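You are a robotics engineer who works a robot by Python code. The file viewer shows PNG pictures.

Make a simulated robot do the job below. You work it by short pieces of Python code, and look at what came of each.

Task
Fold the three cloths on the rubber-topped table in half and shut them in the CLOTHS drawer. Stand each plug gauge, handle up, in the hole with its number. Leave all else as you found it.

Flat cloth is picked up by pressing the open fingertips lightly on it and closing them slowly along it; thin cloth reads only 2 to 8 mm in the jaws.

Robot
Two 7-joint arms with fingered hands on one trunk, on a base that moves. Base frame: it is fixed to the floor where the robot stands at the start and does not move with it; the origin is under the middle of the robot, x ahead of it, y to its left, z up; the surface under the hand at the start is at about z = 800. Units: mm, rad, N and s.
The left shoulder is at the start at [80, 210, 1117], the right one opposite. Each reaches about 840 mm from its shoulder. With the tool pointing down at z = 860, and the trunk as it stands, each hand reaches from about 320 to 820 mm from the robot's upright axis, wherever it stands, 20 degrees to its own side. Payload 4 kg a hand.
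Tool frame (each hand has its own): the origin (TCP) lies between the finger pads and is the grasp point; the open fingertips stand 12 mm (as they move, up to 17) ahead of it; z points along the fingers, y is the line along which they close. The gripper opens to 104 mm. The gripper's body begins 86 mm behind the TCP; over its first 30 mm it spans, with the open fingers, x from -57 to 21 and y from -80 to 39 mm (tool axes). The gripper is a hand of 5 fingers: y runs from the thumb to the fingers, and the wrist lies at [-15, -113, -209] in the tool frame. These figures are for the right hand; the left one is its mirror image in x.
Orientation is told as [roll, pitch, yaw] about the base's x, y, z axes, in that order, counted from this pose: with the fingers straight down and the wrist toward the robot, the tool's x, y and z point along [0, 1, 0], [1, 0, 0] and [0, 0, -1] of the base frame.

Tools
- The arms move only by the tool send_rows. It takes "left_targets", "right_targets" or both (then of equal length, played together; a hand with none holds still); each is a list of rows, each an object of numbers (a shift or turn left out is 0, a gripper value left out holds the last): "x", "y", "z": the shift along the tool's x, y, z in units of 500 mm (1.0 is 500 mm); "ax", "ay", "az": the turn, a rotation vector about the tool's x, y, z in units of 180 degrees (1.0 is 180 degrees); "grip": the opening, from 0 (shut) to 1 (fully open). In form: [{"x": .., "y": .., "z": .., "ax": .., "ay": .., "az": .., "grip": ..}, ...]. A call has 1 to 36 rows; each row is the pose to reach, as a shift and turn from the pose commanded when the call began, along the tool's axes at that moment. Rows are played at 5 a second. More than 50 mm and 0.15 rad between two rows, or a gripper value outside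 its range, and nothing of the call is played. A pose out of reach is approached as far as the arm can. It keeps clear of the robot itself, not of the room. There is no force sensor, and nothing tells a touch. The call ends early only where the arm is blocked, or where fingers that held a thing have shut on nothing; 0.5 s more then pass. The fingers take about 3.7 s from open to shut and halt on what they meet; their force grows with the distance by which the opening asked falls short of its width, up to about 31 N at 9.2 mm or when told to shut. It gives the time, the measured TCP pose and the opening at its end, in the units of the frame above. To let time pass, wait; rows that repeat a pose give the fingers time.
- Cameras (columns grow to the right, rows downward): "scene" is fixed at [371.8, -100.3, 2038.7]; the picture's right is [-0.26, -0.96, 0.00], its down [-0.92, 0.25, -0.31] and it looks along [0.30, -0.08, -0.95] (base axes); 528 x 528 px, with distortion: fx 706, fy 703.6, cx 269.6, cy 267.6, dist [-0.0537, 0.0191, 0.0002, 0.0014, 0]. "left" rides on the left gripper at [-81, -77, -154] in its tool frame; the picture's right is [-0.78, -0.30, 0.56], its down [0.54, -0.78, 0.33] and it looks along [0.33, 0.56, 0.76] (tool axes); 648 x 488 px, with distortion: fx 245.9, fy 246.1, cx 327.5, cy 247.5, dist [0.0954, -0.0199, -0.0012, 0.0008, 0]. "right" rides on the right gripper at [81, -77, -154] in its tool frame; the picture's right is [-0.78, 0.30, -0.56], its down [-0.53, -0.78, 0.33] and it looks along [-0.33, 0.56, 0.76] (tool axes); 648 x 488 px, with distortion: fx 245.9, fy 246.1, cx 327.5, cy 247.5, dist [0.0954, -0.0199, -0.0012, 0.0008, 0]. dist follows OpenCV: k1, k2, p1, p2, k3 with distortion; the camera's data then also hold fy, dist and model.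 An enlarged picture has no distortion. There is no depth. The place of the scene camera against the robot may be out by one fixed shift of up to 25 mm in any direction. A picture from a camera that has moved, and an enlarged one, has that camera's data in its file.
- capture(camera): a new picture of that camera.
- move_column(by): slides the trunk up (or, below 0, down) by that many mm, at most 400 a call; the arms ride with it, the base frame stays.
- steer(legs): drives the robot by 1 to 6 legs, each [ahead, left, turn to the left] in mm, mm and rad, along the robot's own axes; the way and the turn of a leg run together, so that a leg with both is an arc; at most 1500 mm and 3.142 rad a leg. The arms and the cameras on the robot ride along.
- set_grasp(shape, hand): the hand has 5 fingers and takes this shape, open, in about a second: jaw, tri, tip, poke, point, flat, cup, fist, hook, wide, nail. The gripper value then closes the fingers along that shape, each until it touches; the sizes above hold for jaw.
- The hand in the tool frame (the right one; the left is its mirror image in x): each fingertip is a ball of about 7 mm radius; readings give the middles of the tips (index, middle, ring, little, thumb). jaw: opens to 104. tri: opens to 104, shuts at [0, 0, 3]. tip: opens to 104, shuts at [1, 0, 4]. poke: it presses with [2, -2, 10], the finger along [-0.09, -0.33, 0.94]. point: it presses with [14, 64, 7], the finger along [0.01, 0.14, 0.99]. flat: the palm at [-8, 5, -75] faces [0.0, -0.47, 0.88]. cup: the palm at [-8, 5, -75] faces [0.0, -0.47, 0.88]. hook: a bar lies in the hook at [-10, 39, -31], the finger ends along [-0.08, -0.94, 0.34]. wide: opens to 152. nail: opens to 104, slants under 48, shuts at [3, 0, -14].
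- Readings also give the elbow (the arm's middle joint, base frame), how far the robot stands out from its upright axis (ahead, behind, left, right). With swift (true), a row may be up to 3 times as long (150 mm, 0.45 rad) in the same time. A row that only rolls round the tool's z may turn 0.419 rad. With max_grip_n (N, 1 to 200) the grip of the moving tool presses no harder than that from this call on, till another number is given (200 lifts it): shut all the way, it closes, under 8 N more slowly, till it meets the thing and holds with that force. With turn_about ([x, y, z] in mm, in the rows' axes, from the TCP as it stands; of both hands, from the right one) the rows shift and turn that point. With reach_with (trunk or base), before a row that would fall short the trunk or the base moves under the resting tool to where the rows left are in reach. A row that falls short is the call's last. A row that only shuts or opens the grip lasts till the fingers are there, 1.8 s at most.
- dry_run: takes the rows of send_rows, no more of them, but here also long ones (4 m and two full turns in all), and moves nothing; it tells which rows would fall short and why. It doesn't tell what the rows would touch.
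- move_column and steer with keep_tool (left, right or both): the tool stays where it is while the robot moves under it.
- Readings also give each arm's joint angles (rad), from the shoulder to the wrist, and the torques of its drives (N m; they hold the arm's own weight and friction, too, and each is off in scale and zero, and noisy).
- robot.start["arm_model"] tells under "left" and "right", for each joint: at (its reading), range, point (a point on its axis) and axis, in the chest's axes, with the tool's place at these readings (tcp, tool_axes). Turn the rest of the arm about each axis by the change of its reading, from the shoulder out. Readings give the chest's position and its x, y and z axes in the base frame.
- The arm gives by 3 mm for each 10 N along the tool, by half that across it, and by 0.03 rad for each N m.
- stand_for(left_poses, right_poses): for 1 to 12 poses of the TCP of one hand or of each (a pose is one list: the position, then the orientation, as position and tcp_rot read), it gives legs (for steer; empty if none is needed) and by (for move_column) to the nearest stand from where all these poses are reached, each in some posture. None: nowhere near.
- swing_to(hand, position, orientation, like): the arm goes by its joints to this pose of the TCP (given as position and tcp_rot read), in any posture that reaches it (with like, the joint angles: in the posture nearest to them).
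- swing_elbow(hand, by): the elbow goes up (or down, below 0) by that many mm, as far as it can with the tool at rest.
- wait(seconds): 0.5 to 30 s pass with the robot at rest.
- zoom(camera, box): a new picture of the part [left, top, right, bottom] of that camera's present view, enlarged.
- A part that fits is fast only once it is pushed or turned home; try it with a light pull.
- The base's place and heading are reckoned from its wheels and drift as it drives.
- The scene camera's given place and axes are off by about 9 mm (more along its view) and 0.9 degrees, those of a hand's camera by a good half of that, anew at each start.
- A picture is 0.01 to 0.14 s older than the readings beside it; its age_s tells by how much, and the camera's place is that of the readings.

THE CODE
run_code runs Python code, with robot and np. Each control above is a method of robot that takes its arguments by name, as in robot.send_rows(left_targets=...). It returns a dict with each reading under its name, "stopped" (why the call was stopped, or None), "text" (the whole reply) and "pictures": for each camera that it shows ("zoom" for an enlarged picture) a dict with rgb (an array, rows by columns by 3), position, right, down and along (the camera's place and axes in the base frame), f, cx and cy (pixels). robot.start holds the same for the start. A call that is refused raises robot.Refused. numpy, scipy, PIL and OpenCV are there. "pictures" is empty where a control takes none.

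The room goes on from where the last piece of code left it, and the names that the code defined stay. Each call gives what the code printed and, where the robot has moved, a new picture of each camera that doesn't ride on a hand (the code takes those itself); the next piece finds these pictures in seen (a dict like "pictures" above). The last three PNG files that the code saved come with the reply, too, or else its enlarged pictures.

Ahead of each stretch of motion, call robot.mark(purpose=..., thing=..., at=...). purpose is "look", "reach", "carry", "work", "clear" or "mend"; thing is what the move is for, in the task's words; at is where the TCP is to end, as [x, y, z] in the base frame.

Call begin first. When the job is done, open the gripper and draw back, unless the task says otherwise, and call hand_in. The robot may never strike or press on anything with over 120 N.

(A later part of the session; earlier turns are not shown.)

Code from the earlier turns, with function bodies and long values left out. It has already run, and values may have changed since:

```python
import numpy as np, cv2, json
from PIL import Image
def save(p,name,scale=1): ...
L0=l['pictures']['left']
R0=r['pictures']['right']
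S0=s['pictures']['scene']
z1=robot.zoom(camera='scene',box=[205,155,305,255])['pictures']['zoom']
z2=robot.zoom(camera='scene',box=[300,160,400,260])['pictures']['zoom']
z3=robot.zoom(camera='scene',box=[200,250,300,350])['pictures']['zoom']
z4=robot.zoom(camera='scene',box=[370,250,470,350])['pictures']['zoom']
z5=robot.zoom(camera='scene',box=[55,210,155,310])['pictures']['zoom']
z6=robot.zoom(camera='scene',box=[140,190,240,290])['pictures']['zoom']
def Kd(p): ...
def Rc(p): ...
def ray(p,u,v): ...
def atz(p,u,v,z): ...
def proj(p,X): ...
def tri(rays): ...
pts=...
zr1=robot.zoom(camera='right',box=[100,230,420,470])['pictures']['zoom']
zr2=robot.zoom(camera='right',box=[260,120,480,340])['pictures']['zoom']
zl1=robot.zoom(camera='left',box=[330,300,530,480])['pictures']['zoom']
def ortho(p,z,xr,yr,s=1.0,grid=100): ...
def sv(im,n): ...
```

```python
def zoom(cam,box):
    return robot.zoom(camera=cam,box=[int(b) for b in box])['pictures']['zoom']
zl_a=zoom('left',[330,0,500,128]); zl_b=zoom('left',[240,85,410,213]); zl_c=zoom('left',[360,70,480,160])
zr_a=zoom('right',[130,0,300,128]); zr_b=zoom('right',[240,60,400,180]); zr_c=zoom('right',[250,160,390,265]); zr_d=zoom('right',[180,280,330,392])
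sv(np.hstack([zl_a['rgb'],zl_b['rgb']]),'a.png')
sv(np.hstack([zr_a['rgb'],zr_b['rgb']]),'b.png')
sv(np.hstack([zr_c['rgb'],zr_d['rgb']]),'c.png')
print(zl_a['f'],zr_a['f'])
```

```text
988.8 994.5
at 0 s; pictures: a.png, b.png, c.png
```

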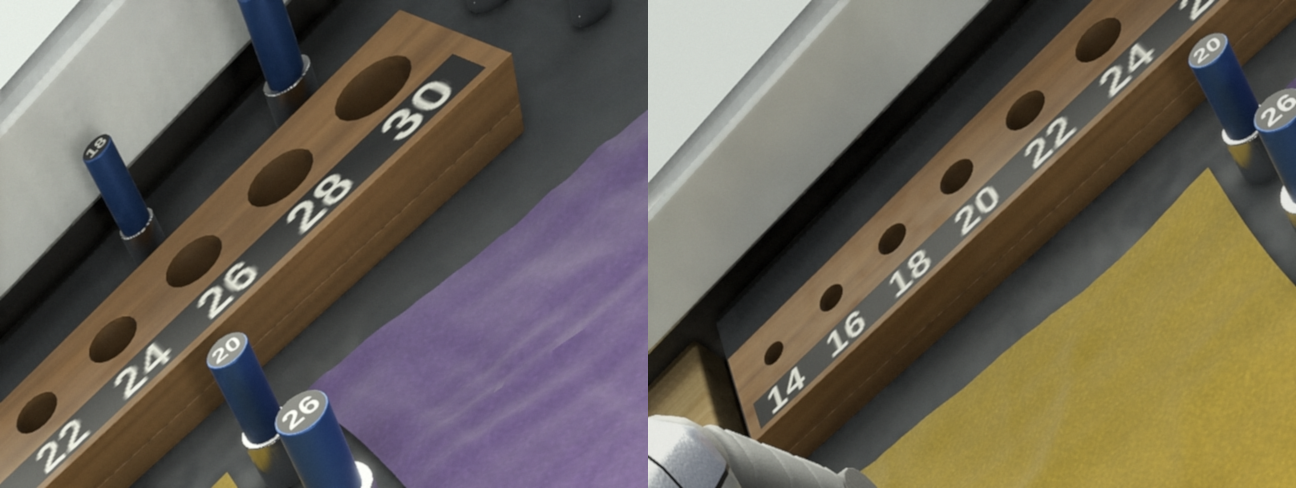

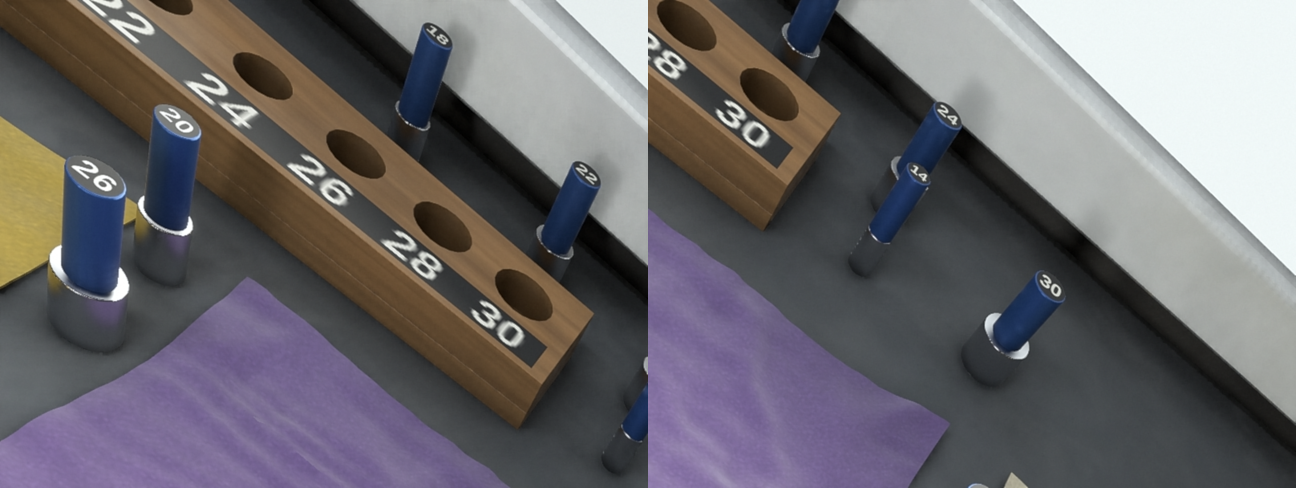

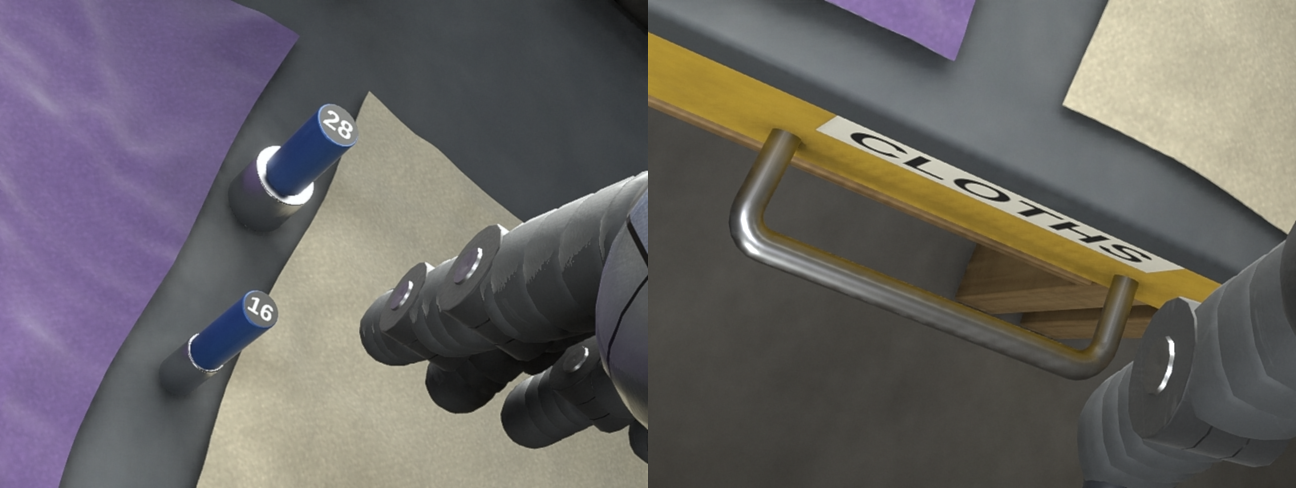

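```python
from scipy.optimize import least_squares
from scipy.spatial.transform import Rotation as Rot
from scipy.ndimage import map_coordinates, gaussian_filter
def fitcircle(p,C,r,span=2.0,mode='hole',n=72,iters=2):
    # circle lying level at C (guess), radius r: edge search along radii; returns centre on that plane, radius, rms, fraction
    img=gaussian_filter(p['rgb'].astype(float),(0.7,0.7,0))
    C=np.array(C,float)
    for it in range(iters):
        th=np.linspace(0,2*np.pi,n,endpoint=False); rr=np.linspace(r-span,r+span,41)
        P=C+np.stack([np.outer(np.cos(th),rr),np.outer(np.sin(th),rr),np.zeros((n,41))],-1)
        uv=proj(p,P.reshape(-1,3)).reshape(n,41,2)
        H,W=img.shape[:2]
        ins=((uv[...,0]>1)&(uv[...,0]<W-2)&(uv[...,1]>1)&(uv[...,1]<H-2)).all(1)
        col=np.stack([map_coordinates(img[...,c],[uv[...,1],uv[...,0]],order=1,mode='nearest') for c in range(3)],-1)
        if mode=='hole': sig=col[...,0]+0.5*col[...,1]
        elif mode=='top': sig=col[...,2]-col[...,0]
        g=np.gradient(sig,axis=1)
        k=np.argmax(g[:,1:-1],1)+1; i=np.arange(n)
        a,b,c=g[i,k-1],g[i,k],g[i,k+1]; dk=np.clip(0.5*(a-c)/np.minimum(a-2*b+c,-1e-6),-1,1)
        re=rr[k]+dk*(rr[1]-rr[0]); ok=ins&(b>0.3*np.median(b))
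        if ok.sum()<15: return None
        E=np.stack([np.cos(th)*re,np.sin(th)*re],1)[ok]
        f=lambda q:np.linalg.norm(E-q[:2],axis=1)-q[2]
        s_=least_squares(f,[0,0,r],loss='cauchy',f_scale=0.2)
        C[:2]+=s_.x[:2]; r=s_.x[2]; e=f(s_.x); span=max(1.2,span*0.6)
    return C,r,float(np.median(np.abs(e))),float((np.abs(e)<0.4).sum()/n)
OBS=[]  # cam, pic, name, uv, epoch, sigma(rad)
def camonly(p): return {k:v for k,v in p.items() if k!='rgb'}
def addobs(cam,p,name,uv,ep=0,sig=1.0):
    OBS.append(dict(cam=cam,p=camonly(p),name=name,uv=np.array(uv,float),ep=ep,sig=sig))
man={
 'z1':('scene',z1,1.5,0,dict(g18=(164,231),g22=(527,138),h24=(64,605),h26=(257,550),h28=(448,495),h30=(638,442),bFR=(727,301))),
 'z2':('scene',z2,1.5,0,dict(g24=(159,111),g14=(253,329),g30=(602,229),bNR=(79,547),bNRb=(72,599),pFR=(646,589))),
 'z3':('scene',z3,1.5,0,dict(g20=(311,216),g26=(386,438),yFR=(222,240),pFL=(396,172))),
 'z4':('scene',z4,1.5,0,dict(g28=(344,141),g16=(499,548))),
 'z5':('scene',z5,1.5,0,dict(h14=(266,451),h16=(465,394),h18=(662,338),bFL=(107,378),bNL=(177,683))),
 'z6':('scene',z6,1.5,0,dict(h20=(187,439),h22=(383,384),h24=(577,329))),
 'la':('left',zl_a,1,0,dict(h30=(373,88),h28=(280,178),h26=(194,261),h24=(113,339),h22=(37,412),g18=(97,147),g20=(227,350),g26=(301,411),bFR=(402,10),bNR=(512,52),bNRb=(522,131))),
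 'lb':('left',zl_b,1,648,dict(h20=(957,176),h18=(892,238),h16=(831,297),h14=(773,353),yFR=(1208,168))),
 'ra':('right',zr_a,1,0,dict(h24=(263,76),h26=(356,154),h28=(442,227),h30=(524,295),g18=(437,37),g22=(587,175),g20=(177,121),g26=(95,176),bFR=(593,314),bNR=(541,386),bNRb=(519,427),pFL=(247,277))),
 'rb':('right',zr_b,1,648,dict(g24=(948,114),g14=(918,174),g30=(1049,286),pFR=(949,424))),
 'rc':('right',zr_c,1,0,dict(g28=(338,124),g16=(260,309))),
}
for key,(cam,p,sc,off,d) in man.items():
    for name,(u,v) in d.items():
        uv=np.array([(u-off+0.5)/sc-0.5,(v+0.5)/sc-0.5]); sig=1.0
        if name[0]=='h':
            n=int(name[1:]); res=fitcircle(p,atz(p,*uv,850),n/2+0.8,3)
            uv2=proj(p,res[0]); print(key,name,(uv2-uv).round(1),round(res[1]*2,2),round(res[2],2),round(res[3],2)); uv=uv2; sig=0.4
        if name[0]=='g':
            n=int(name[1:]); res=fitcircle(p,atz(p,*uv,885),5.5+(n-14)*0.2,2.5,'top')
            uv2=proj(p,res[0]); print(key,name,(uv2-uv).round(1),round(res[1]*2,2),round(res[2],2),round(res[3],2)); sig=0.8
        addobs(cam,p,name,uv,0,sig)
```

```text
z1 g18 [-1.   0.6] 13.45 0.03 0.86
z1 g22 [ 0.2 -0.2] 14.97 0.04 0.83
z1 h24 [-0.4  0.1] 25.03 0.04 0.94
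z1 h26 [-0.6  0.2] 26.98 0.05 1.0
z1 h28 [-0.4  0.4] 28.96 0.06 1.0
z1 h30 [-0.4 -0.3] 30.96 0.06 1.0
z2 g24 [0.  0.5] 15.69 0.05 0.99
z2 g14 [-0.3  0.5] 11.93 0.05 0.76
z2 g30 [ 0.1 -0. ] 17.96 0.04 1.0
z3 g20 [0.1 0.5] 14.27 0.03 1.0
z3 g26 [-0.4 -0.1] 16.59 0.04 1.0
z4 g28 [-0.3 -0.1] 17.22 0.04 0.99
z4 g16 [-0.5  0.1] 12.62 0.04 0.69
z5 h14 [-0.1 -0.2] 15.17 0.05 1.0
z5 h16 [-0.2 -0.1] 17.12 0.04 1.0
z5 h18 [ 0.1 -0.2] 19.1 0.05 1.0
z6 h20 [-0.2  0.1] 21.07 0.05 1.0
z6 h22 [-0.6 -0.3] 23.03 0.06 1.0
z6 h24 [-0.5 -0.6] 25.02 0.05 1.0
la h30 [-1.2 -0. ] 29.99 0.12 0.97
la h28 [-0.6 -0.6] 27.98 0.14 0.93
la h26 [-1.1 -0.2] 25.93 0.09 0.93
la h24 [-1.   0.1] 23.95 0.13 0.9
la h22 [-0.9  0.3] 21.98 0.14 0.94
la g18 [-1.4  1.4] 11.41 0.17 0.62
la g20 [-0.9 -0.1] 13.45 0.08 0.6
la g26 [-0.8  0.3] 16.11 0.08 0.78
lb h20 [-1.   0.1] 20.0 0.13 0.92
lb h18 [-0.6  0.4] 17.98 0.12 0.88
lb h16 [-0.4  0.1] 16.07 0.12 0.9
lb h14 [ 0.2 -0.3] 14.04 0.15 0.86
ra h24 [-0.1 -0.3] 23.53 0.13 0.99
ra h26 [ 0.1 -0.1] 25.31 0.17 0.99
ra h28 [ 0.9 -0.4] 27.16 0.12 0.94
ra h30 [-0.  -0.5] 29.07 0.14 0.94
ra g18 [ 0.6 -1.7] 11.81 0.12 0.57
ra g22 [-0.4 -0.8] 13.11 0.16 0.54
ra g20 [ 0.5 -0.1] 13.36 0.06 0.57
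ra g26 [0.7 0. ] 15.51 0.07 0.67
rb g24 [-0.2  0.8] 14.02 0.11 0.53
rb g14 [ 0.8 -1.7] 11.32 0.17 0.82
rb g30 [ 1.5 -0.2] 16.34 0.12 0.62
rc g28 [0.1 0.5] 15.97 0.05 0.68
rc g16 [ 0.2 -0.4] 11.81 0.05 0.62
at 0 s; pictures: none, as the robot has not moved
```

```python
CAMS=['scene','left','right']
CAL={c:np.zeros(6) for c in CAMS}; EP={0:np.zeros(6)}; PT={}
def epT(e):
    return Rot.from_rotvec(e[3:]).as_matrix(), e[:3]
def corr(cam,p,cal=None,e=None):
    # camera with its mount error taken out; e: base drift (told frame -> world)
    c=CAL[cam] if cal is None else cal
    R=Rc(p); pos=np.array(p['position'],float)+R.T@c[:3]; R=Rot.from_rotvec(c[3:]).as_matrix()@R
    if cam!='scene' and e is not None:
        Q,t=epT(e); piv=np.array([600,-200,820.]); pos=Q@(pos-piv)+piv+t; R=R@Q.T
    q=dict(p); q['position']=pos; q['right'],q['down'],q['along']=R; return q
def nrm(o):
    if 'n' not in o:
        K,d=Kd(o['p']); o['n']=cv2.undistortPointsIter(np.array([[o['uv']]],float),K,d,None,None,(3,100,1e-9))[0,0]; o['R']=Rc(o['p']); o['pos']=np.array(o['p']['position'],float)
    return o['n']
EXTRA=[]
PIV=np.array([600,-200,820.])
def BA(verbose=True):
    names=sorted({o['name'] for o in OBS}); eps=sorted({o['ep'] for o in OBS}-{0})
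    for o in OBS: nrm(o)
    for n in names:
        if n not in PT:
            rs=[ray(corr(o['cam'],o['p'],e=EP.get(o['ep'])),*o['uv']) for o in OBS if o['name']==n]
            cams={(o['cam'],tuple(np.round(o['p']['position']))) for o in OBS if o['name']==n}
            PT[n]=tri(rs)[0] if len(cams)>1 else rs[0][0]+rs[0][1]*(850-rs[0][0][2])/rs[0][1][2]
    x0=np.concatenate([CAL[c] for c in CAMS]+[EP.get(e,np.zeros(6)) for e in eps]+[PT[n] for n in names])
    ni={n:i for i,n in enumerate(names)}
    oi=np.array([ni[o['name']] for o in OBS]); ci=np.array([CAMS.index(o['cam']) for o in OBS])
    ei=np.array([0 if (o['cam']=='scene' or o['ep']==0) else eps.index(o['ep'])+1 for o in OBS])
    RR=np.array([o['R'] for o in OBS]); PP=np.array([o['pos'] for o in OBS]); NN=np.array([o['n'] for o in OBS])
    FF=np.array([o['p']['f'] for o in OBS]); SG=np.array([o['sig'] for o in OBS]); isS=ci==0
    def unpack(x):
        cal=x[:18].reshape(3,6); e=np.vstack([np.zeros(6),x[18:18+6*len(eps)].reshape(-1,6)]); P=x[18+6*len(eps):].reshape(-1,3); return cal,e,P
    def rep(x):
        cal,e,P=unpack(x)
        Q=Rot.from_rotvec(e[:,3:]).as_matrix()[ei]
        X=np.einsum('nji,nj->ni',Q,P[oi]-PIV-e[ei,:3])+PIV
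        Xc=np.einsum('nij,nj->ni',RR,X-PP)-cal[ci,:3]
        Xc=np.einsum('nij,nj->ni',Rot.from_rotvec(cal[:,3:]).as_matrix()[ci],Xc)
        d=Xc[:,:2]/Xc[:,2:]-NN
        return d*Xc[:,2:],Xc[:,2]
    def f(x):
        cal,e,P=unpack(x); d,Z=rep(x)
        sg=np.sqrt((SG*Z/FF)**2+np.where(isS,0.1,0.3)**2)
        r=[(d/sg[:,None]).ravel()]
        r.append(cal[0]/np.array([14,14,16,.01,.01,.01]))
        for k in (1,2): r.append(cal[k]/np.array([3,3,4,.006,.006,.006]))
        r.append((e[1:]/np.array([15,15,0.7,.001,.001,.02])).ravel())
        D={n:P[i] for n,i in ni.items()}
        hs=np.array([D['h%d'%n] for n in range(14,31,2)])
        zs=[D[k][2] for k in D if k[0]=='h' or k in('bFR','bNR','bFL','bNL')]
        r.append((np.array(zs)-np.mean(zs))/0.15)
        r.append((np.diff(hs[:,:2],2,axis=0)/0.1).ravel())
        gz=np.array([D[k][2] for k in D if k[0]=='g'])
        r.append((gz-gz.mean())/GSIG)
        for ex in EXTRA: r.append(np.atleast_1d(ex(D,cal,e)))
        return np.concatenate(r)
    s_=least_squares(f,x0,x_scale='jac',loss='soft_l1',f_scale=2.5)
    cal,e,P=unpack(s_.x)
    for i,c in enumerate(CAMS): CAL[c]=cal[i].copy()
    for i,k in enumerate(eps): EP[k]=e[i+1].copy()
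    for n,i in ni.items(): PT[n]=P[i].copy()
    d,Z=rep(s_.x); err=np.linalg.norm(d,axis=1)
    for o,er in zip(OBS,err): o['err']=er
    cov=np.linalg.pinv(s_.jac.T@s_.jac); sd=np.sqrt(np.diag(cov)); global SD
    SD={n:sd[18+6*len(eps):].reshape(-1,3)[i] for n,i in ni.items()}
    if verbose:
        print('rms mm',np.sqrt((err**2).mean()).round(2),'worst',[(OBS[i]['cam'],OBS[i]['name'],OBS[i]['ep'],round(err[i],1)) for i in np.argsort(-err)[:5]])
        for i,c in enumerate(CAMS): print(c,CAL[c][:3],np.degrees(CAL[c][3:]).round(2).tolist(),'sd',sd[6*i:6*i+3])
        for k in eps: print('ep',k,EP[k][:3],np.degrees(EP[k][3:]).round(2).tolist())
GSIG=10
BA()
for n in PT: print(n,PT[n],SD[n])
Sc=corr('scene',S0);Rr=corr('right',R0)
zs_h=zoom('scene',[390,380,510,470]); sv(cv2.resize(zs_h['rgb'],None,fx=1.5,fy=1.5),'a.png')
```

```text
rms mm 0.28 worst [('right', 'bNRb', 0, np.float64(1.2)), ('right', 'bNR', 0, np.float64(1.0)), ('left', 'bFR', 0, np.float64(0.7)), ('left', 'bNRb', 0, np.float64(0.6)), ('right', 'g18', 0, np.float64(0.5))]
scene [-16.1   2.5  27.3] [-0.7, 0.14, 0.5] sd [ 6.1  7.7 12.5]
left [-0.7  0.6  3. ] [0.42, 0.44, -0.49] sd [2.6 2.4 3.3]
right [ 2.5  1.2 -2.3] [0.03, -0.19, -0.1] sd [2.7 2.5 3. ]
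bFL [879.8 151.5 836.1] [8.6 6.4 6.5]
bFR [ 897.5 -275.2  836.1] [8.9 3.3 6.5]
bNL [804.7 148.4 836.1] [7.5 6.3 6.5]
bNR [ 822.9 -278.6  836.1] [7.7 3.2 6.5]
bNRb [ 822.6 -277.9  805.6] [7.8 3.2 6.9]
g14 [ 851.1 -324.8  869.8] [8.  3.5 6. ]
g16 [ 600.7 -427.2  871.5] [4.6 4.3 5.8]
g18 [ 932.2 -150.9  869.5] [9.4 3.3 6.2]
g20 [ 755.4 -132.1  870.5] [6.5 2.9 5.8]
g22 [ 933.9 -236.6  869.6] [9.4 3.2 6.2]
g24 [ 908.1 -319.3  870.8] [9.  3.6 6.1]
g26 [ 702.9 -135.5  871.1] [5.7 2.8 5.6]
g28 [ 695.5 -424.4  871.8] [5.8 4.3 5.7]
g30 [ 854.6 -407.9  870.1] [8.2 4.4 6. ]
h14 [853.5 119.8 836.1] [8.2 5.9 6.5]
h16 [855.4  74.1 836.1] [8.2 5.3 6.5]
h18 [857.3  28.4 836.1] [8.2 4.7 6.5]
h20 [859.3 -17.3 836.1] [8.2 4.2 6.5]
h22 [861.2 -63.  836.1] [8.3 3.7 6.5]
h24 [ 863.1 -108.7  836.1] [8.3 3.3 6.5]
h26 [ 865.  -154.3  836.1] [8.3 3.1 6.5]
h28 [ 867.  -200.   836.1] [8.4 3.  6.5]
h30 [ 868.9 -245.6  836.1] [8.4 3.1 6.5]
pFL [ 780.8 -155.9  809. ] [7.1 2.9 6.8]
pFR [ 788.  -406.1  813.3] [7.4 4.3 6.9]
yFR [ 776.  -113.8  806.5] [7.  3.1 6.9]
at 0 s; pictures: a.png
```

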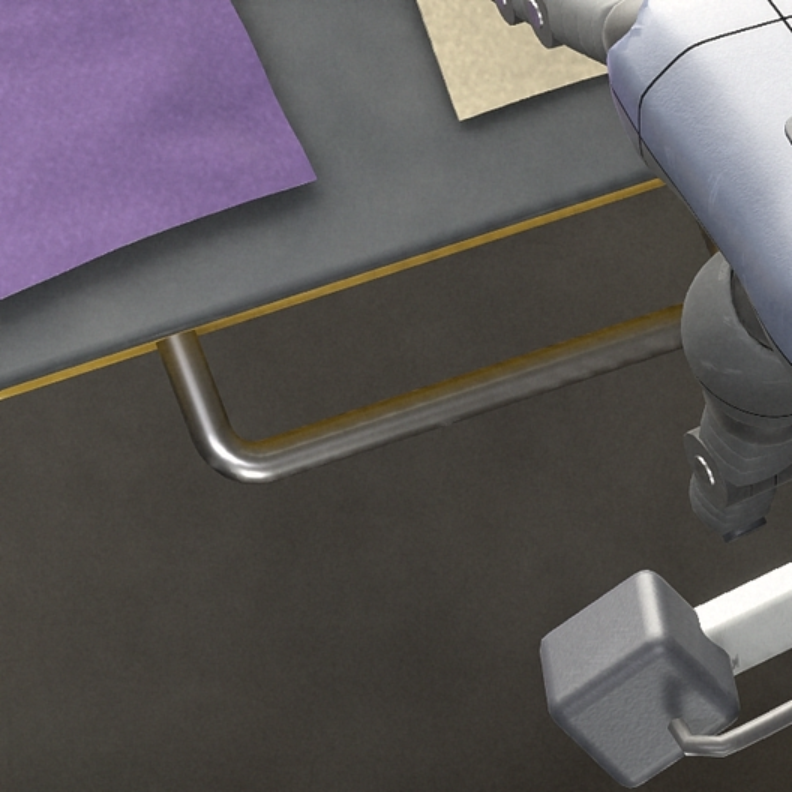

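```python
R00=np.array([[0,1,0],[1,0,0],[0,0,-1.]]).T
def RM(rpy): return Rot.from_euler('xyz',rpy).as_matrix()@R00
def RPY(R): return Rot.from_matrix(R@R00.T).as_euler('xyz')
def RD(r=0,p=0,y=0): return RM(np.radians([r,p,y]))
ST=dict(robot.start); CMD={}
def meas(h): return np.array(ST[h+'_position'],float),RM(ST[h+'_tcp_rot'])
def upd(r,reset=()):
    ST.update({k:v for k,v in r.items() if k!='pictures'})
    for h in reset: CMD[h]=meas(h)
    return r
upd(robot.start,('left','right')); GR={'left':1.0,'right':1.0}
def rows(h,poses):
    p0,Ra=CMD[h]; out=[]
    for p,R,g in poses:
        d=Ra.T@(np.array(p)-p0)/500; a=Rot.from_matrix(Ra.T@R).as_rotvec()/np.pi
        row=dict(x=float(d[0]),y=float(d[1]),z=float(d[2]),ax=float(a[0]),ay=float(a[1]),az=float(a[2]))
        if g is not None: row['grip']=float(np.clip(g,0,1))
        out.append(row)
    return out
def show(hs=('left','right')):
    for h in hs:
        print(h,np.array(ST[h+'_position']),np.degrees(ST[h+'_tcp_rot']),'w',ST[h+'_grip_width'],'err',meas(h)[0]-CMD[h][0],'q',np.round(ST[h+'_joint angles'],2).tolist(),'elb',ST[h+'_elbow'])
    print('t',ST['t'],'stopped',ST['stopped'],'base',ST['robot x, y, heading'],'chest',ST['chest position'])
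def play(left=None,right=None,**kw):
    n=max(len(left or []),len(right or [])); seq={}
    for h,s in (('left',left),('right',right)):
        if s: seq[h]=list(s)+[s[-1]]*(n-len(s))
    for i in range(0,n,36):
        r=robot.send_rows(**{h+'_targets':rows(h,s[i:i+36]) for h,s in seq.items()},**kw); upd(r)
        for h,s in seq.items():
            p,R,g=s[i:i+36][-1]; CMD[h]=(np.array(p,float),R)
            gs=[x[2] for x in s[i:i+36] if x[2] is not None]
            if gs: GR[h]=gs[-1]
        if r['stopped']:
            print('STOPPED',r['stopped']); print(r['text'][:600])
            for h in seq: CMD[h]=meas(h)
            break
    return r
def dry(left=None,right=None):
    r=robot.dry_run(**{h+'_targets':rows(h,s) for h,s in (('left',left),('right',right)) if s}); return r
def path(h,wps,v=45,w=0.13,rnd=30,n=None,start=None,vend=None,acc=18):
    # wps: (pos,R,grip); corners rounded; returns one pose per row with eased speed
    p0,Ra=start[:2] if start else CMD[h]; g0=start[2] if start else GR[h]
    W=[(np.array(p0,float),Ra,g0)]
    for p,R,g in wps: W.append((np.array(p,float) if p is not None else W[-1][0],W[-1][1] if R is None else R,W[-1][2] if g is None else g))
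    S=[];
    for a,b in zip(W[:-1],W[1:]):
        rv=Rot.from_matrix(a[1].T@b[1]).as_rotvec(); Ld=max(np.linalg.norm(b[0]-a[0]),np.linalg.norm(rv)/w*v,1e-3); m=max(int(np.ceil(Ld)),1)
        for t in np.arange(m)/m: S.append(np.concatenate([a[0]+t*(b[0]-a[0]),Rot.from_matrix(W[0][1].T@a[1]@Rot.from_rotvec(t*rv).as_matrix()).as_rotvec(),[a[2]+t*(b[2]-a[2])]]))
    b=W[-1]; S.append(np.concatenate([b[0],Rot.from_matrix(W[0][1].T@b[1]).as_rotvec(),[b[2]]])); S=np.array(S); N=len(S)
    if rnd and len(W)>2:
        C=np.vstack([np.zeros(7),np.cumsum(S,0)]); i=np.arange(N); k=np.minimum(np.minimum(i,N-1-i),int(rnd))
        S=(C[i+k+1]-C[i-k])/(2*k+1)[:,None]
    Ltot=N-1; s=np.linspace(0,Ltot,2001)
    vv=np.minimum(np.minimum(v,np.sqrt(2*acc*s+(acc*0.4)**2)),np.sqrt(2*(vend or acc)*(Ltot-s)+((vend or acc)*0.4)**2))
    T=np.concatenate([[0],np.cumsum(np.diff(s)/(0.5*(vv[1:]+vv[:-1])))])
    m=n or max(int(np.ceil(T[-1])),1); sr=np.interp(np.arange(1,m+1)/m*T[-1],T,s)
    out=[]
    for x in sr:
        q=np.array([np.interp(x,np.arange(N),S[:,j]) for j in range(7)])
        out.append((q[:3],W[0][1]@Rot.from_rotvec(q[3:6]).as_matrix(),float(q[6])))
    return out
def both(wl,wr,**kw):
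    a=path('left',wl,**kw);b=path('right',wr,**kw);n=max(len(a),len(b)); kw.pop('n',None)
    return path('left',wl,n=n,**kw),path('right',wr,n=n,**kw)
# hole diameters with the adjusted scene camera
dd=[]
for p,ns in ((z5,(14,16,18)),(z6,(20,22,24)),(z1,(24,26,28,30))):
    for n in ns: dd.append((n,2*fitcircle(corr('scene',p),PT['h%d'%n],n/2+0.5,2)[1]))
dd=np.array(dd);print(np.polyfit(dd[:,0],dd[:,1],1).round(4).tolist(),(dd[:,1]-dd[:,0]).round(2).tolist())
for cam,lst in (('left',((zl_b,(14,16,18,20)),(zl_a,(22,24,26,28,30)))),):
    dd=np.array([(n,2*fitcircle(corr(cam,p),PT['h%d'%n],n/2+0.5,2)[1]) for p,ns in lst for n in ns]);print(np.polyfit(dd[:,0],dd[:,1],1).round(4).tolist(),(dd[:,1]-dd[:,0]).round(2).tolist())
sh=corr('scene',zs_h);rd=corr('right',zr_d)
for nm,a,b in (('root',(176,337),(786-648,138)),('corner',(232,463),(745-648,228))):
    print(nm,tri([ray(sh,a[0]/1.5,a[1]/1.5),ray(rd,*b)]),atz(sh,a[0]/1.5,a[1]/1.5,740),atz(rd,*b,740))
print(atz(rd,1125-648,283,740),atz(rd,1095-648,360,740))
print('edge',atz(sh,10/1.5,385/1.5,800),atz(sh,640/1.5,183/1.5,800))
Rh=RD(0,-60,2.4)
print(dry(right=[([300,-440,900],Rh,None),([420,-440,780],Rh,None),([420,-440,700],Rh,None),([320,-444,700],Rh,None),([220,-448,700],Rh,None),([140,-452,700],Rh,None)])['text'])
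```

```text
[0.9848, 1.2955] [1.1, 1.06, 1.01, 0.99, 0.93, 0.93, 0.95, 0.88, 0.87, 0.86]
[0.9959, 0.7528] [0.66, 0.72, 0.69, 0.69, 0.63, 0.67, 0.59, 0.68, 0.62]
root (array([ 466.1, -389.7,  697.9]), [0.3, 0.3]) [ 463.2 -379.8  740. ] [ 457.7 -385.4  740. ]
corner (array([ 429.4, -392.6,  704.1]), [0.8, 0.8]) [ 427.5 -383.7  740. ] [ 425.4 -389.   740. ]
[ 463.7 -531.6  740. ] [ 432.9 -531.1  740. ]
edge [ 458.8 -320.4  800. ] [ 466.1 -496.6  800. ]
right hand would fall short: row 6 (row 6: joint 1, 6 at its end (1 is at the shoulder); short by 72.0 mm and 0.0 rad; another posture of the arm reaches the last pose; with reach_with the robot looks for a place from which the rows are in reach)
right fingertips at the last pose, as now bent (base frame): [[170.0, -444.0, 750.0], [173.0, -461.0, 750.0], [170.0, -478.0, 752.0], [153.0, -494.0, 760.0], [111.0, -452.0, 649.0]]
at 0 s; pictures: scene
```

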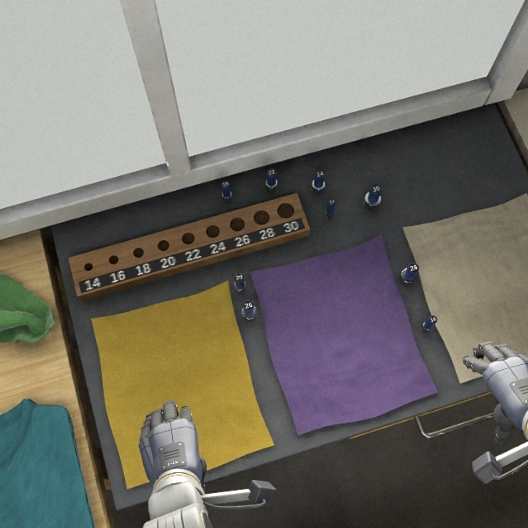

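```python
robot.mark(purpose='reach',thing='CLOTHS drawer',at=[420,-465,680])
r=upd(robot.steer(legs=[[-100,-70,0.042]]),('left','right'));show()
def cap(cam): return robot.capture(camera=cam)['pictures'][cam]
L1=cap('left');R1=cap('right')
save(L1,'a.png',1.5);save(R1,'b.png',1.5)
```

```text
left [388.8 -44.9 975.9] [0.2 0.1 2.6] w 103.6 err [0. 0. 0.] q [-1.16, 1.1, 0.79, 1.75, -0.97, -1.71, -0.14] elb [75.0, -98.0, 969.0]
right [ 367.5 -469.8 1019.3] [0.2 0.  2.5] w 103.6 err [0. 0. 0.] q [1.37, 1.3, -0.84, 1.75, 1.24, -1.68, 0.14] elb [47.0, -557.0, 1022.0]
t 1.7 stopped None base [-96.8, -70.5, 0.044] chest [-96.2, -73.5, 1116.8]
at 2 s; pictures: scene, a.png, b.png
```

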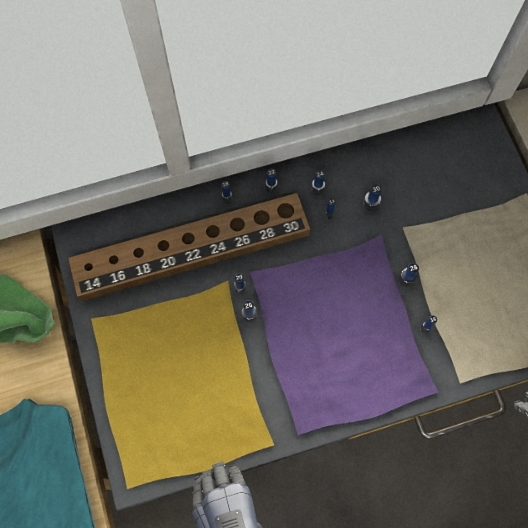

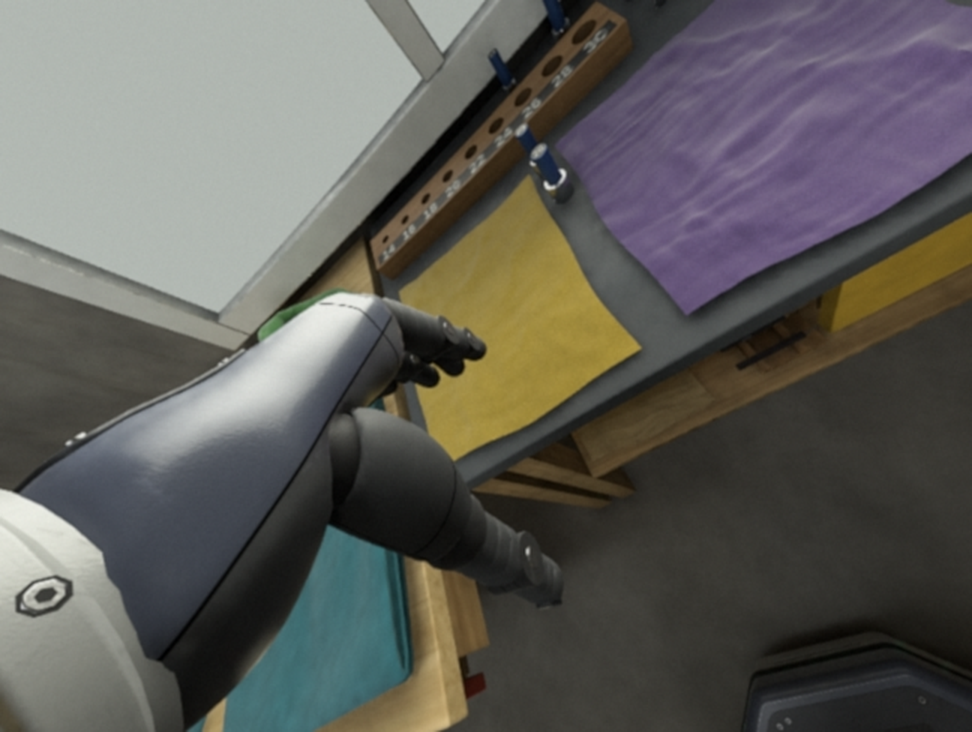

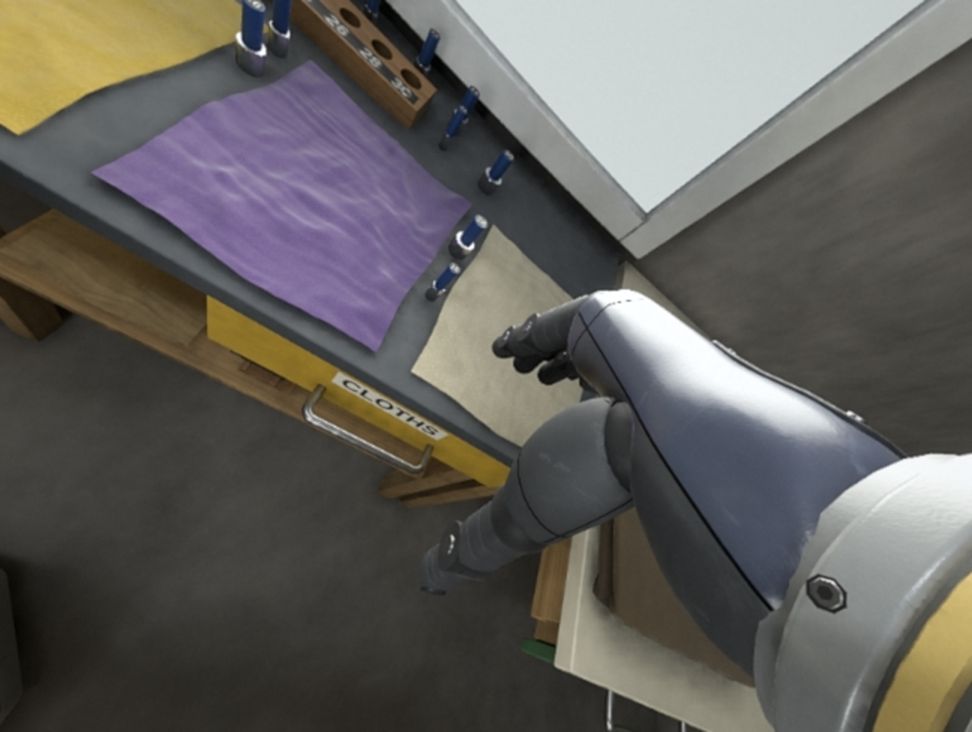

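```python
EP[1]=np.zeros(6); EPOCH=1
def autoobs(cam,p,names=None,ep=None,verbose=True,span=3):
    ep=EPOCH if ep is None else ep
    q=corr(cam,p,e=EP[ep]); H,W=p['rgb'].shape[:2]; out=[]
    for name in names or [k for k in PT if k[0] in 'hg']:
        uv=proj(q,PT[name])
        if not(8<uv[0]<W-8 and 8<uv[1]<H-8): continue
        n=int(name[1:3])
        res=fitcircle(q,PT[name],n/2+0.4,span,iters=3) if name[0]=='h' else fitcircle(q,PT[name],5.7+(n-14)*0.19,span,'top',iters=3)
        if res is None: continue
        r0=n/2+0.4 if name[0]=='h' else 5.8+(n-14)*0.19
        good=res[3]>(0.7 if name[0]=='h' else 0.5) and abs(res[1]-r0)<(0.5 if name[0]=='h' else 0.9)
        if verbose: print(cam,name,(res[0]-PT[name])[:2],round(2*res[1],2),round(res[3],2),good)
        if good: out.append((name,proj(q,res[0]),0.4 if name[0]=='h' else 1.0))
    return out
def zoomat(cam,X,half,p=None):
    p=p or cap(cam); q=corr(cam,p,e=EP[EPOCH]); uv=proj(q,X); H,W=p['rgb'].shape[:2]; hh=half*H/W
    u=np.clip(uv[0],half,W-half);v=np.clip(uv[1],hh,H-hh)
    return zoom(cam,[u-half,v-hh,u+half,v+hh])
za=zoom('right',[120,180,360,360]); zb=zoom('right',[160,0,340,135]); zc=zoom('left',[300,0,460,120]); zd=zoom('left',[240,90,400,210])
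zs_h1=zoom('scene',[400,360,520,460]); S1=seen['scene']
sv(cv2.resize(za['rgb'],None,fx=2,fy=2,interpolation=cv2.INTER_CUBIC),'a.png'); sv(np.hstack([zb['rgb'],zc['rgb']]),'b.png'); save(zs_h1,'c.png',1.5)
for cam,p in (('right',zb),('left',zc),('left',zd)): autoobs(cam,p,span=5)
```

```text
right g14 [0.6 0.3] 11.49 0.72 True
right g22 [0.3 0.5] 13.76 0.5 False
right g24 [-2.  -0.4] 14.02 0.44 False
right g26 [-0.5  0.1] 16.24 0.62 True
right h26 [-0.4  0.2] 26.54 0.85 True
right h28 [-0.4  0.2] 28.46 0.85 True
right h30 [-0.5  0.2] 30.63 0.76 True
left g18 [-1.5  1.1] 11.45 0.49 False
left g20 [-1.2  0.4] 13.77 0.53 True
left g26 [-0.9  0.5] 16.75 0.83 True
left h22 [-1.6  0.2] 22.52 0.82 True
left h24 [-1.4  0.3] 24.63 0.85 True
left h26 [-1.3  0.3] 26.58 0.86 True
left h28 [-1.1  0.4] 28.61 0.89 True
left h30 [-1.1  0.4] 30.61 0.9 True
left g26 [-0.7  0.4] 16.92 0.83 True
left h14 [-1.9 -0.3] 14.58 0.79 True
left h16 [-1.9 -0.3] 16.62 0.79 True
left h18 [-1.7 -0. ] 18.58 0.78 True
left h20 [-1.5  0.1] 20.57 0.78 True
left h22 [-1.5  0.1] 22.53 0.85 True
at 2 s; pictures: a.png, b.png, c.png
```

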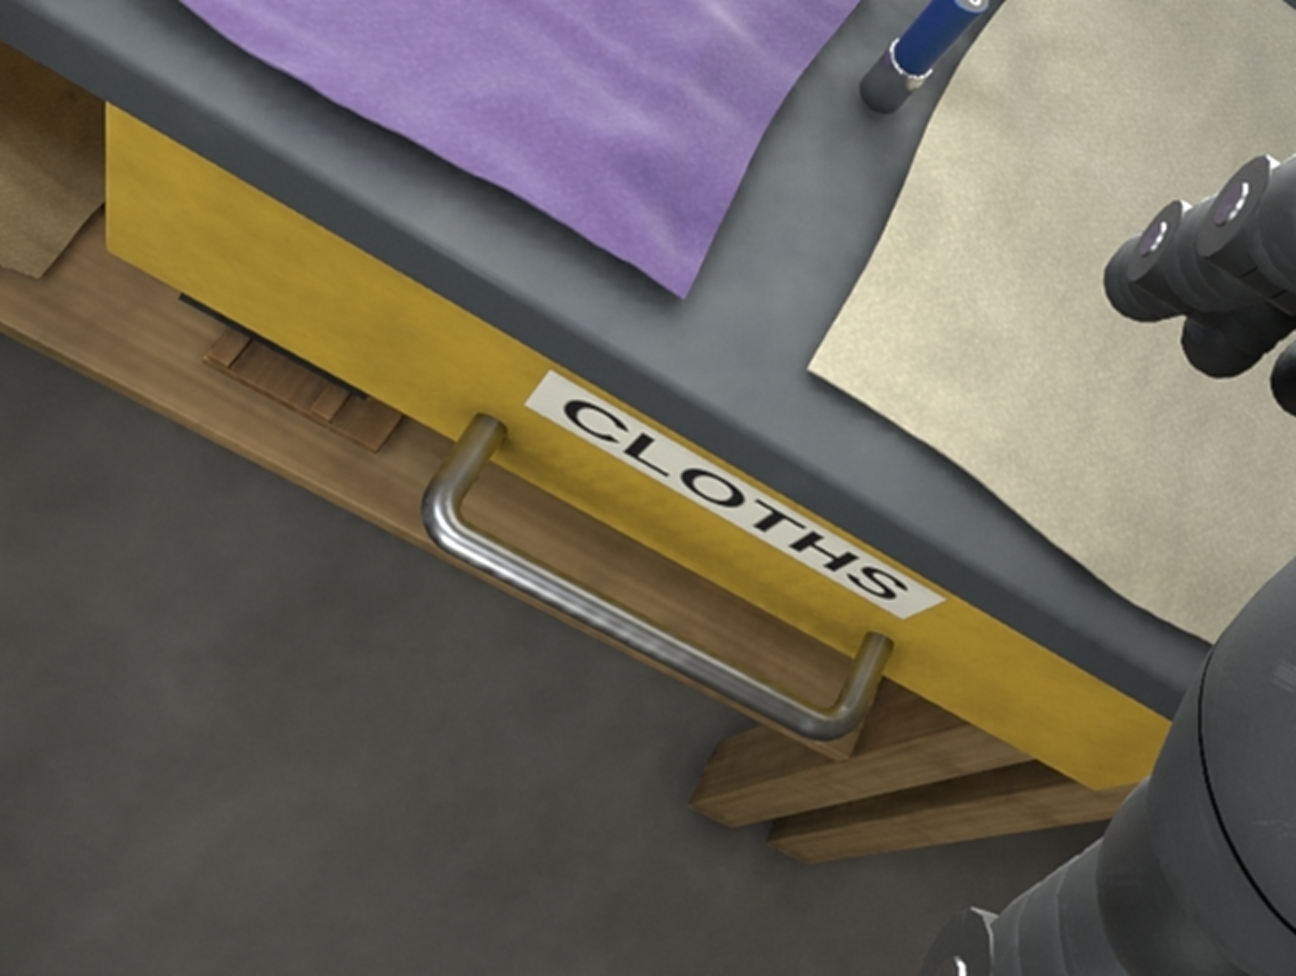

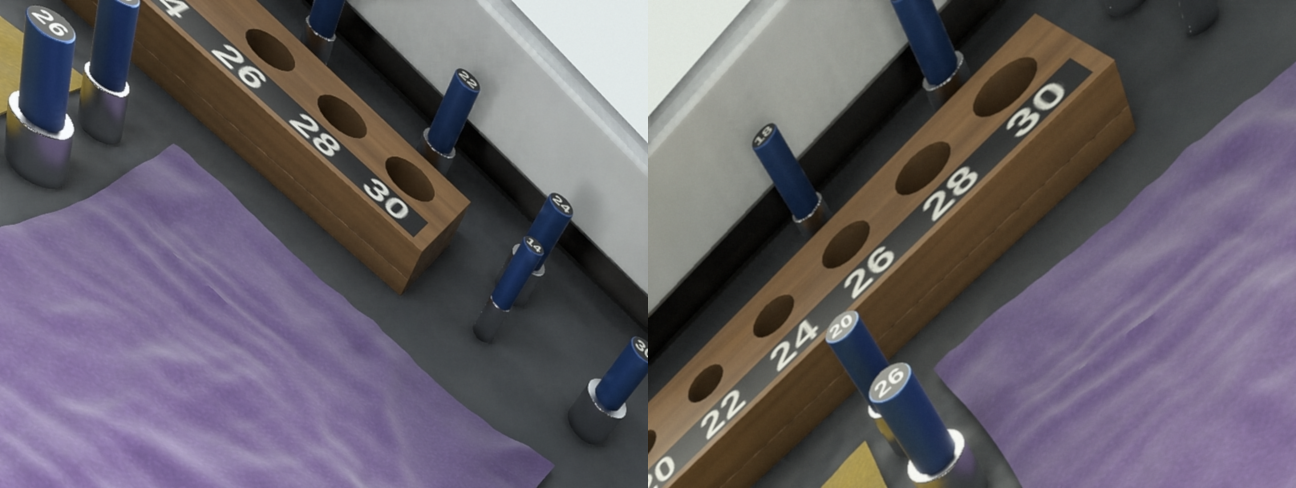

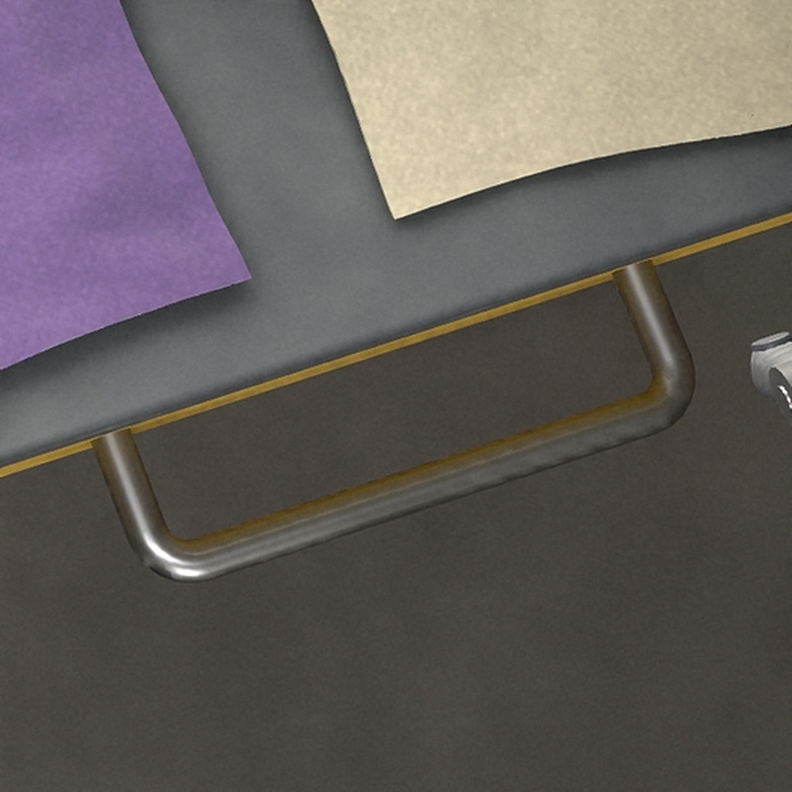

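```python
def addauto(cam,p,names=None,span=3,verbose=False):
    o=autoobs(cam,p,names,span=span,verbose=verbose)
    for name,uv,sg in o: addobs(cam,p,name,uv,EPOCH,sg)
    return [x[0] for x in o]
for cam,p in (('right',zb),('left',zc),('left',zd)): print(addauto(cam,p,span=5))
def sc(uv,s): return (np.array(uv,float)+0.5)/s-0.5
addobs('scene',zs_h1,'pNR',sc((250,278),1.5));addobs('scene',zs_h1,'eNL',sc((395,219),1.5))
addobs('right',zr_d,'pNR',(955-648,60),0);addobs('right',zr_d,'eNL',(1063-648,104),0)
addobs('right',za,'pNR',sc((684,298),2),1);addobs('right',za,'eNL',sc((807,369),2),1)
addobs('right',zb,'pFL',(173,144),1);addobs('right',zb,'pFR',(554,466),1);addobs('left',zc,'pFL',(936-648,373),1);addobs('left',zc,'yFR',(868-648,441),1)
addobs('left',zc,'bNRb',(1135-648,131),1);addobs('right',zb,'bNRb',(402,293),1)
for nm,a,b in (('lab1',(836,116),(550,371)),('lab2',(816,130),(525,404)),('lab3',(1184,269),(946,600)),('lab4',(1147,273),(904,618))):
    addobs('right',zr_d,nm,(a[0]-648,a[1]),0);addobs('right',za,nm,sc(b,2),1)
GSIG=1.0
BA()
for n in ('pNR','eNL','pFL','pFR','yFR','bNRb','h14','h30','g16','lab1','lab2','lab3','lab4'): print(n,PT[n],SD[n])
sh=corr('scene',zs_h1);rd=corr('right',zr_d);ra=corr('right',za,e=EP[1])
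print('rootL',tri([ray(sh,*sc((111,437),1.5)),ray(rd,786-648,138),ray(ra,*sc((490,424),2))]))
print('rootR',tri([ray(sh,*sc((632,268),1.5)),ray(rd,1125-648,283),ray(ra,*sc((879,641),2))]))
# bar axis: planes through the bar's middle line in two views
def plane(p,a,b):
    o,w1=ray(p,*a);_,w2=ray(p,*b);n=np.cross(w1,w2);n/=np.linalg.norm(n);return n,n@o
pl=[plane(sh,sc((250,550),1.5),sc((620,425),1.5)),plane(ra,sc((500,568),2),sc((780,708),2))]
for y in (-400,-465,-530):
    A=np.array([pl[0][0],pl[1][0],[0,1,0]]);print('bar',np.linalg.solve(A,[pl[0][1],pl[1][1],y]))
nrmT=np.array([np.cos(.042),np.sin(.042),0])
def onplane(p,uv,n,X): 
    o,w=ray(p,*uv);return o+w*((X-o)@n)/(w@n)
for uv in ((107,102),(107,248),(1097,789),(600,372),(640,345)): print(uv,onplane(ra,sc(uv,2),nrmT,PT['lab1']))
sv(ortho(corr('scene',S1),807,(380,1000),(-760,220),1.2,50),'a.png')
```

```text
['g14', 'g26', 'h26', 'h28', 'h30']
['g20', 'g26', 'h22', 'h24', 'h26', 'h28', 'h30']
['g26', 'h14', 'h16', 'h18', 'h20', 'h22']
rms mm 0.37 worst [('left', 'pFL', 1, np.float64(1.7)), ('right', 'bNRb', 1, np.float64(1.3)), ('right', 'bNR', 0, np.float64(1.3)), ('right', 'bNRb', 0, np.float64(1.0)), ('left', 'yFR', 1, np.float64(0.8))]
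scene [-18.    4.4  26.6] [-0.86, 0.05, 0.56] sd [ 5.3  7.  11.9]
left [-0.3  0.7  3.4] [0.22, 0.55, -0.38] sd [2.5 2.4 3.3]
right [ 2.7  0.9 -2.7] [-0.04, -0.3, -0.13] sd [2.7 2.5 3. ]
ep 1 [ 0.4 -0.2  0. ] [0.03, 0.01, -0.02]
pNR [ 489.6 -412.5  811.1] [3.4 3.9 6.6]
eNL [ 494.7 -454.8  808.6] [3.5 4.5 6.7]
pFL [ 782.4 -155.9  809.2] [6.7 2.9 6.2]
pFR [ 789.9 -406.6  814. ] [6.9 4.1 6.2]
yFR [ 777.6 -114.3  806.9] [6.7 3.1 6.3]
bNRb [ 824.4 -278.2  806.7] [7.4 3.1 6.3]
h14 [854.4 119.5 837.5] [7.8 5.6 5.9]
h30 [ 870.3 -245.9  837.6] [7.9 3.  5.9]
g16 [ 602.3 -427.8  871.5] [4.4 4.1 5.4]
lab1 [ 467.4 -394.   765.6] [3.4 3.7 7.8]
lab2 [ 467.1 -394.2  734.6] [3.4 3.7 8.4]
lab3 [ 473.8 -543.   766. ] [3.6 5.9 7.9]
lab4 [ 473.6 -542.7  734.5] [3.7 5.9 8.5]
rootL (array([ 466.8, -389.1,  703.8]), [0.3, 0.7, 0.4])
rootR (array([ 473.9, -548.5,  702.5]), [0.6, 0.8, 0.2])
bar [ 426.9 -400.   699.3]
bar [ 430.3 -465.   700.5]
bar [ 433.8 -530.   701.7]
(107, 102) [ 461.8 -261.3  772.5]
(107, 248) [ 461.8 -261.1  674.3]
(1097, 789) [ 479.1 -673.8  676.3]
(600, 372) [ 467.9 -405.9  783.6]
(640, 345) [ 468.  -409.6  812.6]
at 2 s; pictures: a.png
```

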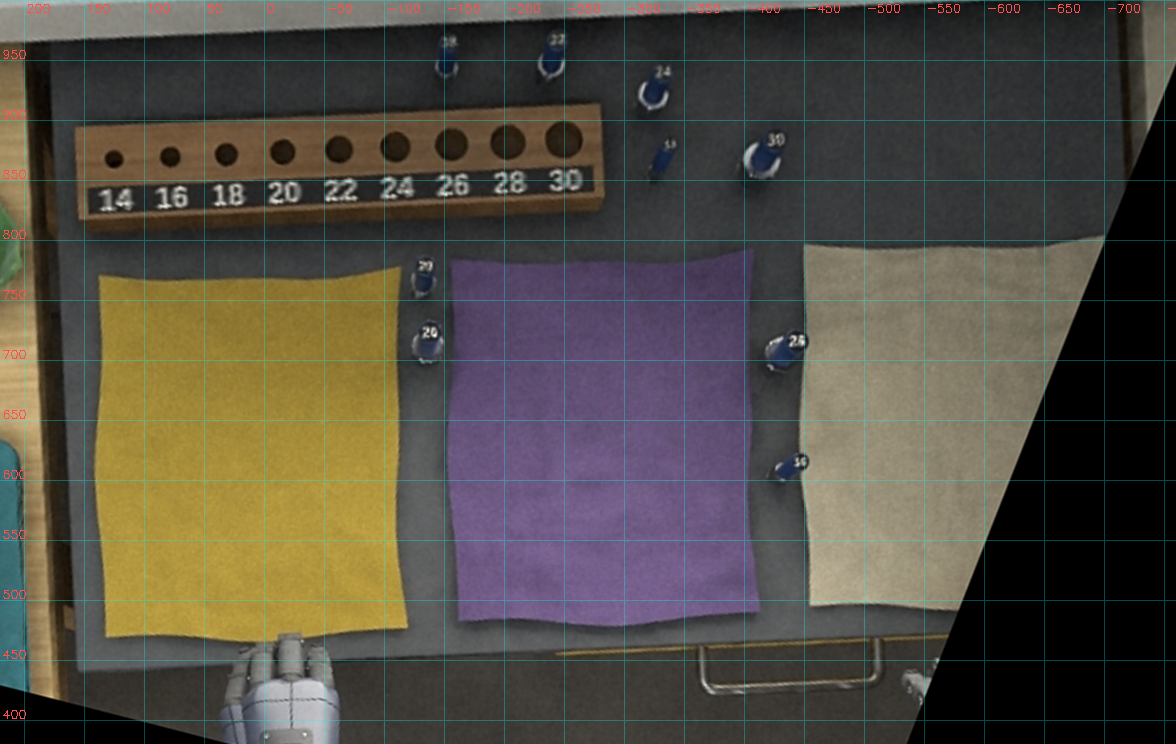

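```python
YAW=2.4
BAR=np.array([430.4,-469,702.]); Rh=RD(0,-62,YAW); HK=np.array([-10,39,-31.])
Th=BAR-Rh@HK; print(Th)
robot.mark(purpose='reach',thing='CLOTHS drawer',at=Th.tolist())
upd(robot.set_grasp(shape='hook',hand='right')); print(ST['right_fingertips'],ST['right_grip_width'])
tips=np.array(ST['right_fingertips']); print(tips@Rh.T+Th-BAR)
pre=Th+[-6,0,52]
P=path('right',[(pre+[-35,0,70],Rh,None),(pre,Rh,None)])
P=[(a,b,None) for a,b,c in P]
ax=np.array([np.cos(.042),np.sin(.042),0])
print(len(P),dry(right=P+[(Th,Rh,None)]+[(Th-ax*d,Rh,None) for d in (100,200,260,300,330)])['text'])
```

```text
[ 439.  -458.6  653. ]
[[7.5, 34.7, -15.2], [-9.8, 39.8, -7.9], [-27.8, 33.3, -14.0], [-46.8, 25.0, -28.3], [48.1, 50.2, -42.7]] 40.0
[[ 11.2  18.  -11.2]
 [ 20.7   1.1 -10.1]
 [ 13.1 -17.3 -13. ]
 [ -2.6 -36.9 -13.6]
 [ -7.5  57.8  15.4]]
12 right hand would fall short: row 18 (row 18: joint 1, 6 at its end (1 is at the shoulder); short by 30.0 mm and 0.0 rad; another posture of the arm reaches the last pose; with reach_with the robot looks for a place from which the rows are in reach)
right fingertips at the last pose, as now bent (base frame): [[112.0, -463.0, 692.0], [121.0, -481.0, 693.0], [113.0, -499.0, 690.0], [98.0, -519.0, 689.0], [93.0, -424.0, 718.0]]
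at 3 s; pictures: scene
```

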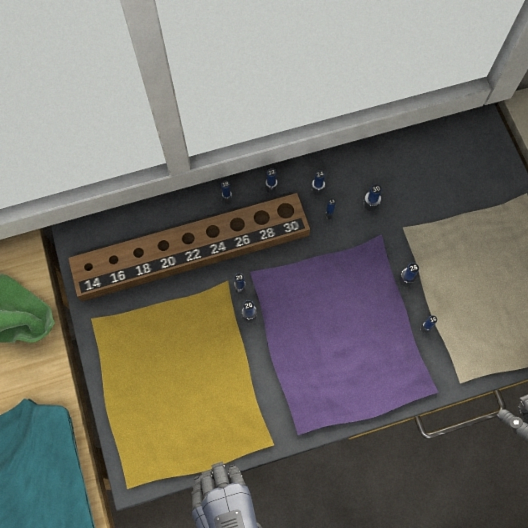

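```python
Rh=RD(0,-67,YAW+8)
Th=BAR-Rh@HK+ax*6; print(Th, (tips@Rh.T+Th-BAR)@np.array([ax,[-ax[1],ax[0],0],[0,0,1]]).T)
pre=Th+[-6,0,42]
P=path('right',[(pre+[-40,0,70],Rh,None),(pre,Rh,None)])
P=[(a,b,None) for a,b,c in P]
d=dry(right=P+[(Th,Rh,None)]+[(Th-ax*d,Rh,None) for d in (100,200,260,280,300,330)])['text'];print(len(P),d)
```

```text
[ 447.7 -456.5  654. ] [[ 16.3  19.1 -10.1]
 [ 27.3   3.2  -8.3]
 [ 21.8 -15.8 -11.9]
 [  8.2 -36.9 -13.9]
 [ -8.4  56.6  14.9]]
13 right hand would fall short: row 18, 19, 20 (row 18: joint 1, 6 at its end (1 is at the shoulder); short by 4.0 mm and 0.0 rad; another posture of the arm reaches the last pose; with reach_with the robot looks for a place from which the rows are in reach)
right fingertips at the last pose, as now bent (base frame): [[116.0, -461.0, 693.0], [128.0, -477.0, 695.0], [123.0, -497.0, 691.0], [110.0, -518.0, 689.0], [89.0, -425.0, 718.0]]
at 3 s; pictures: scene
```

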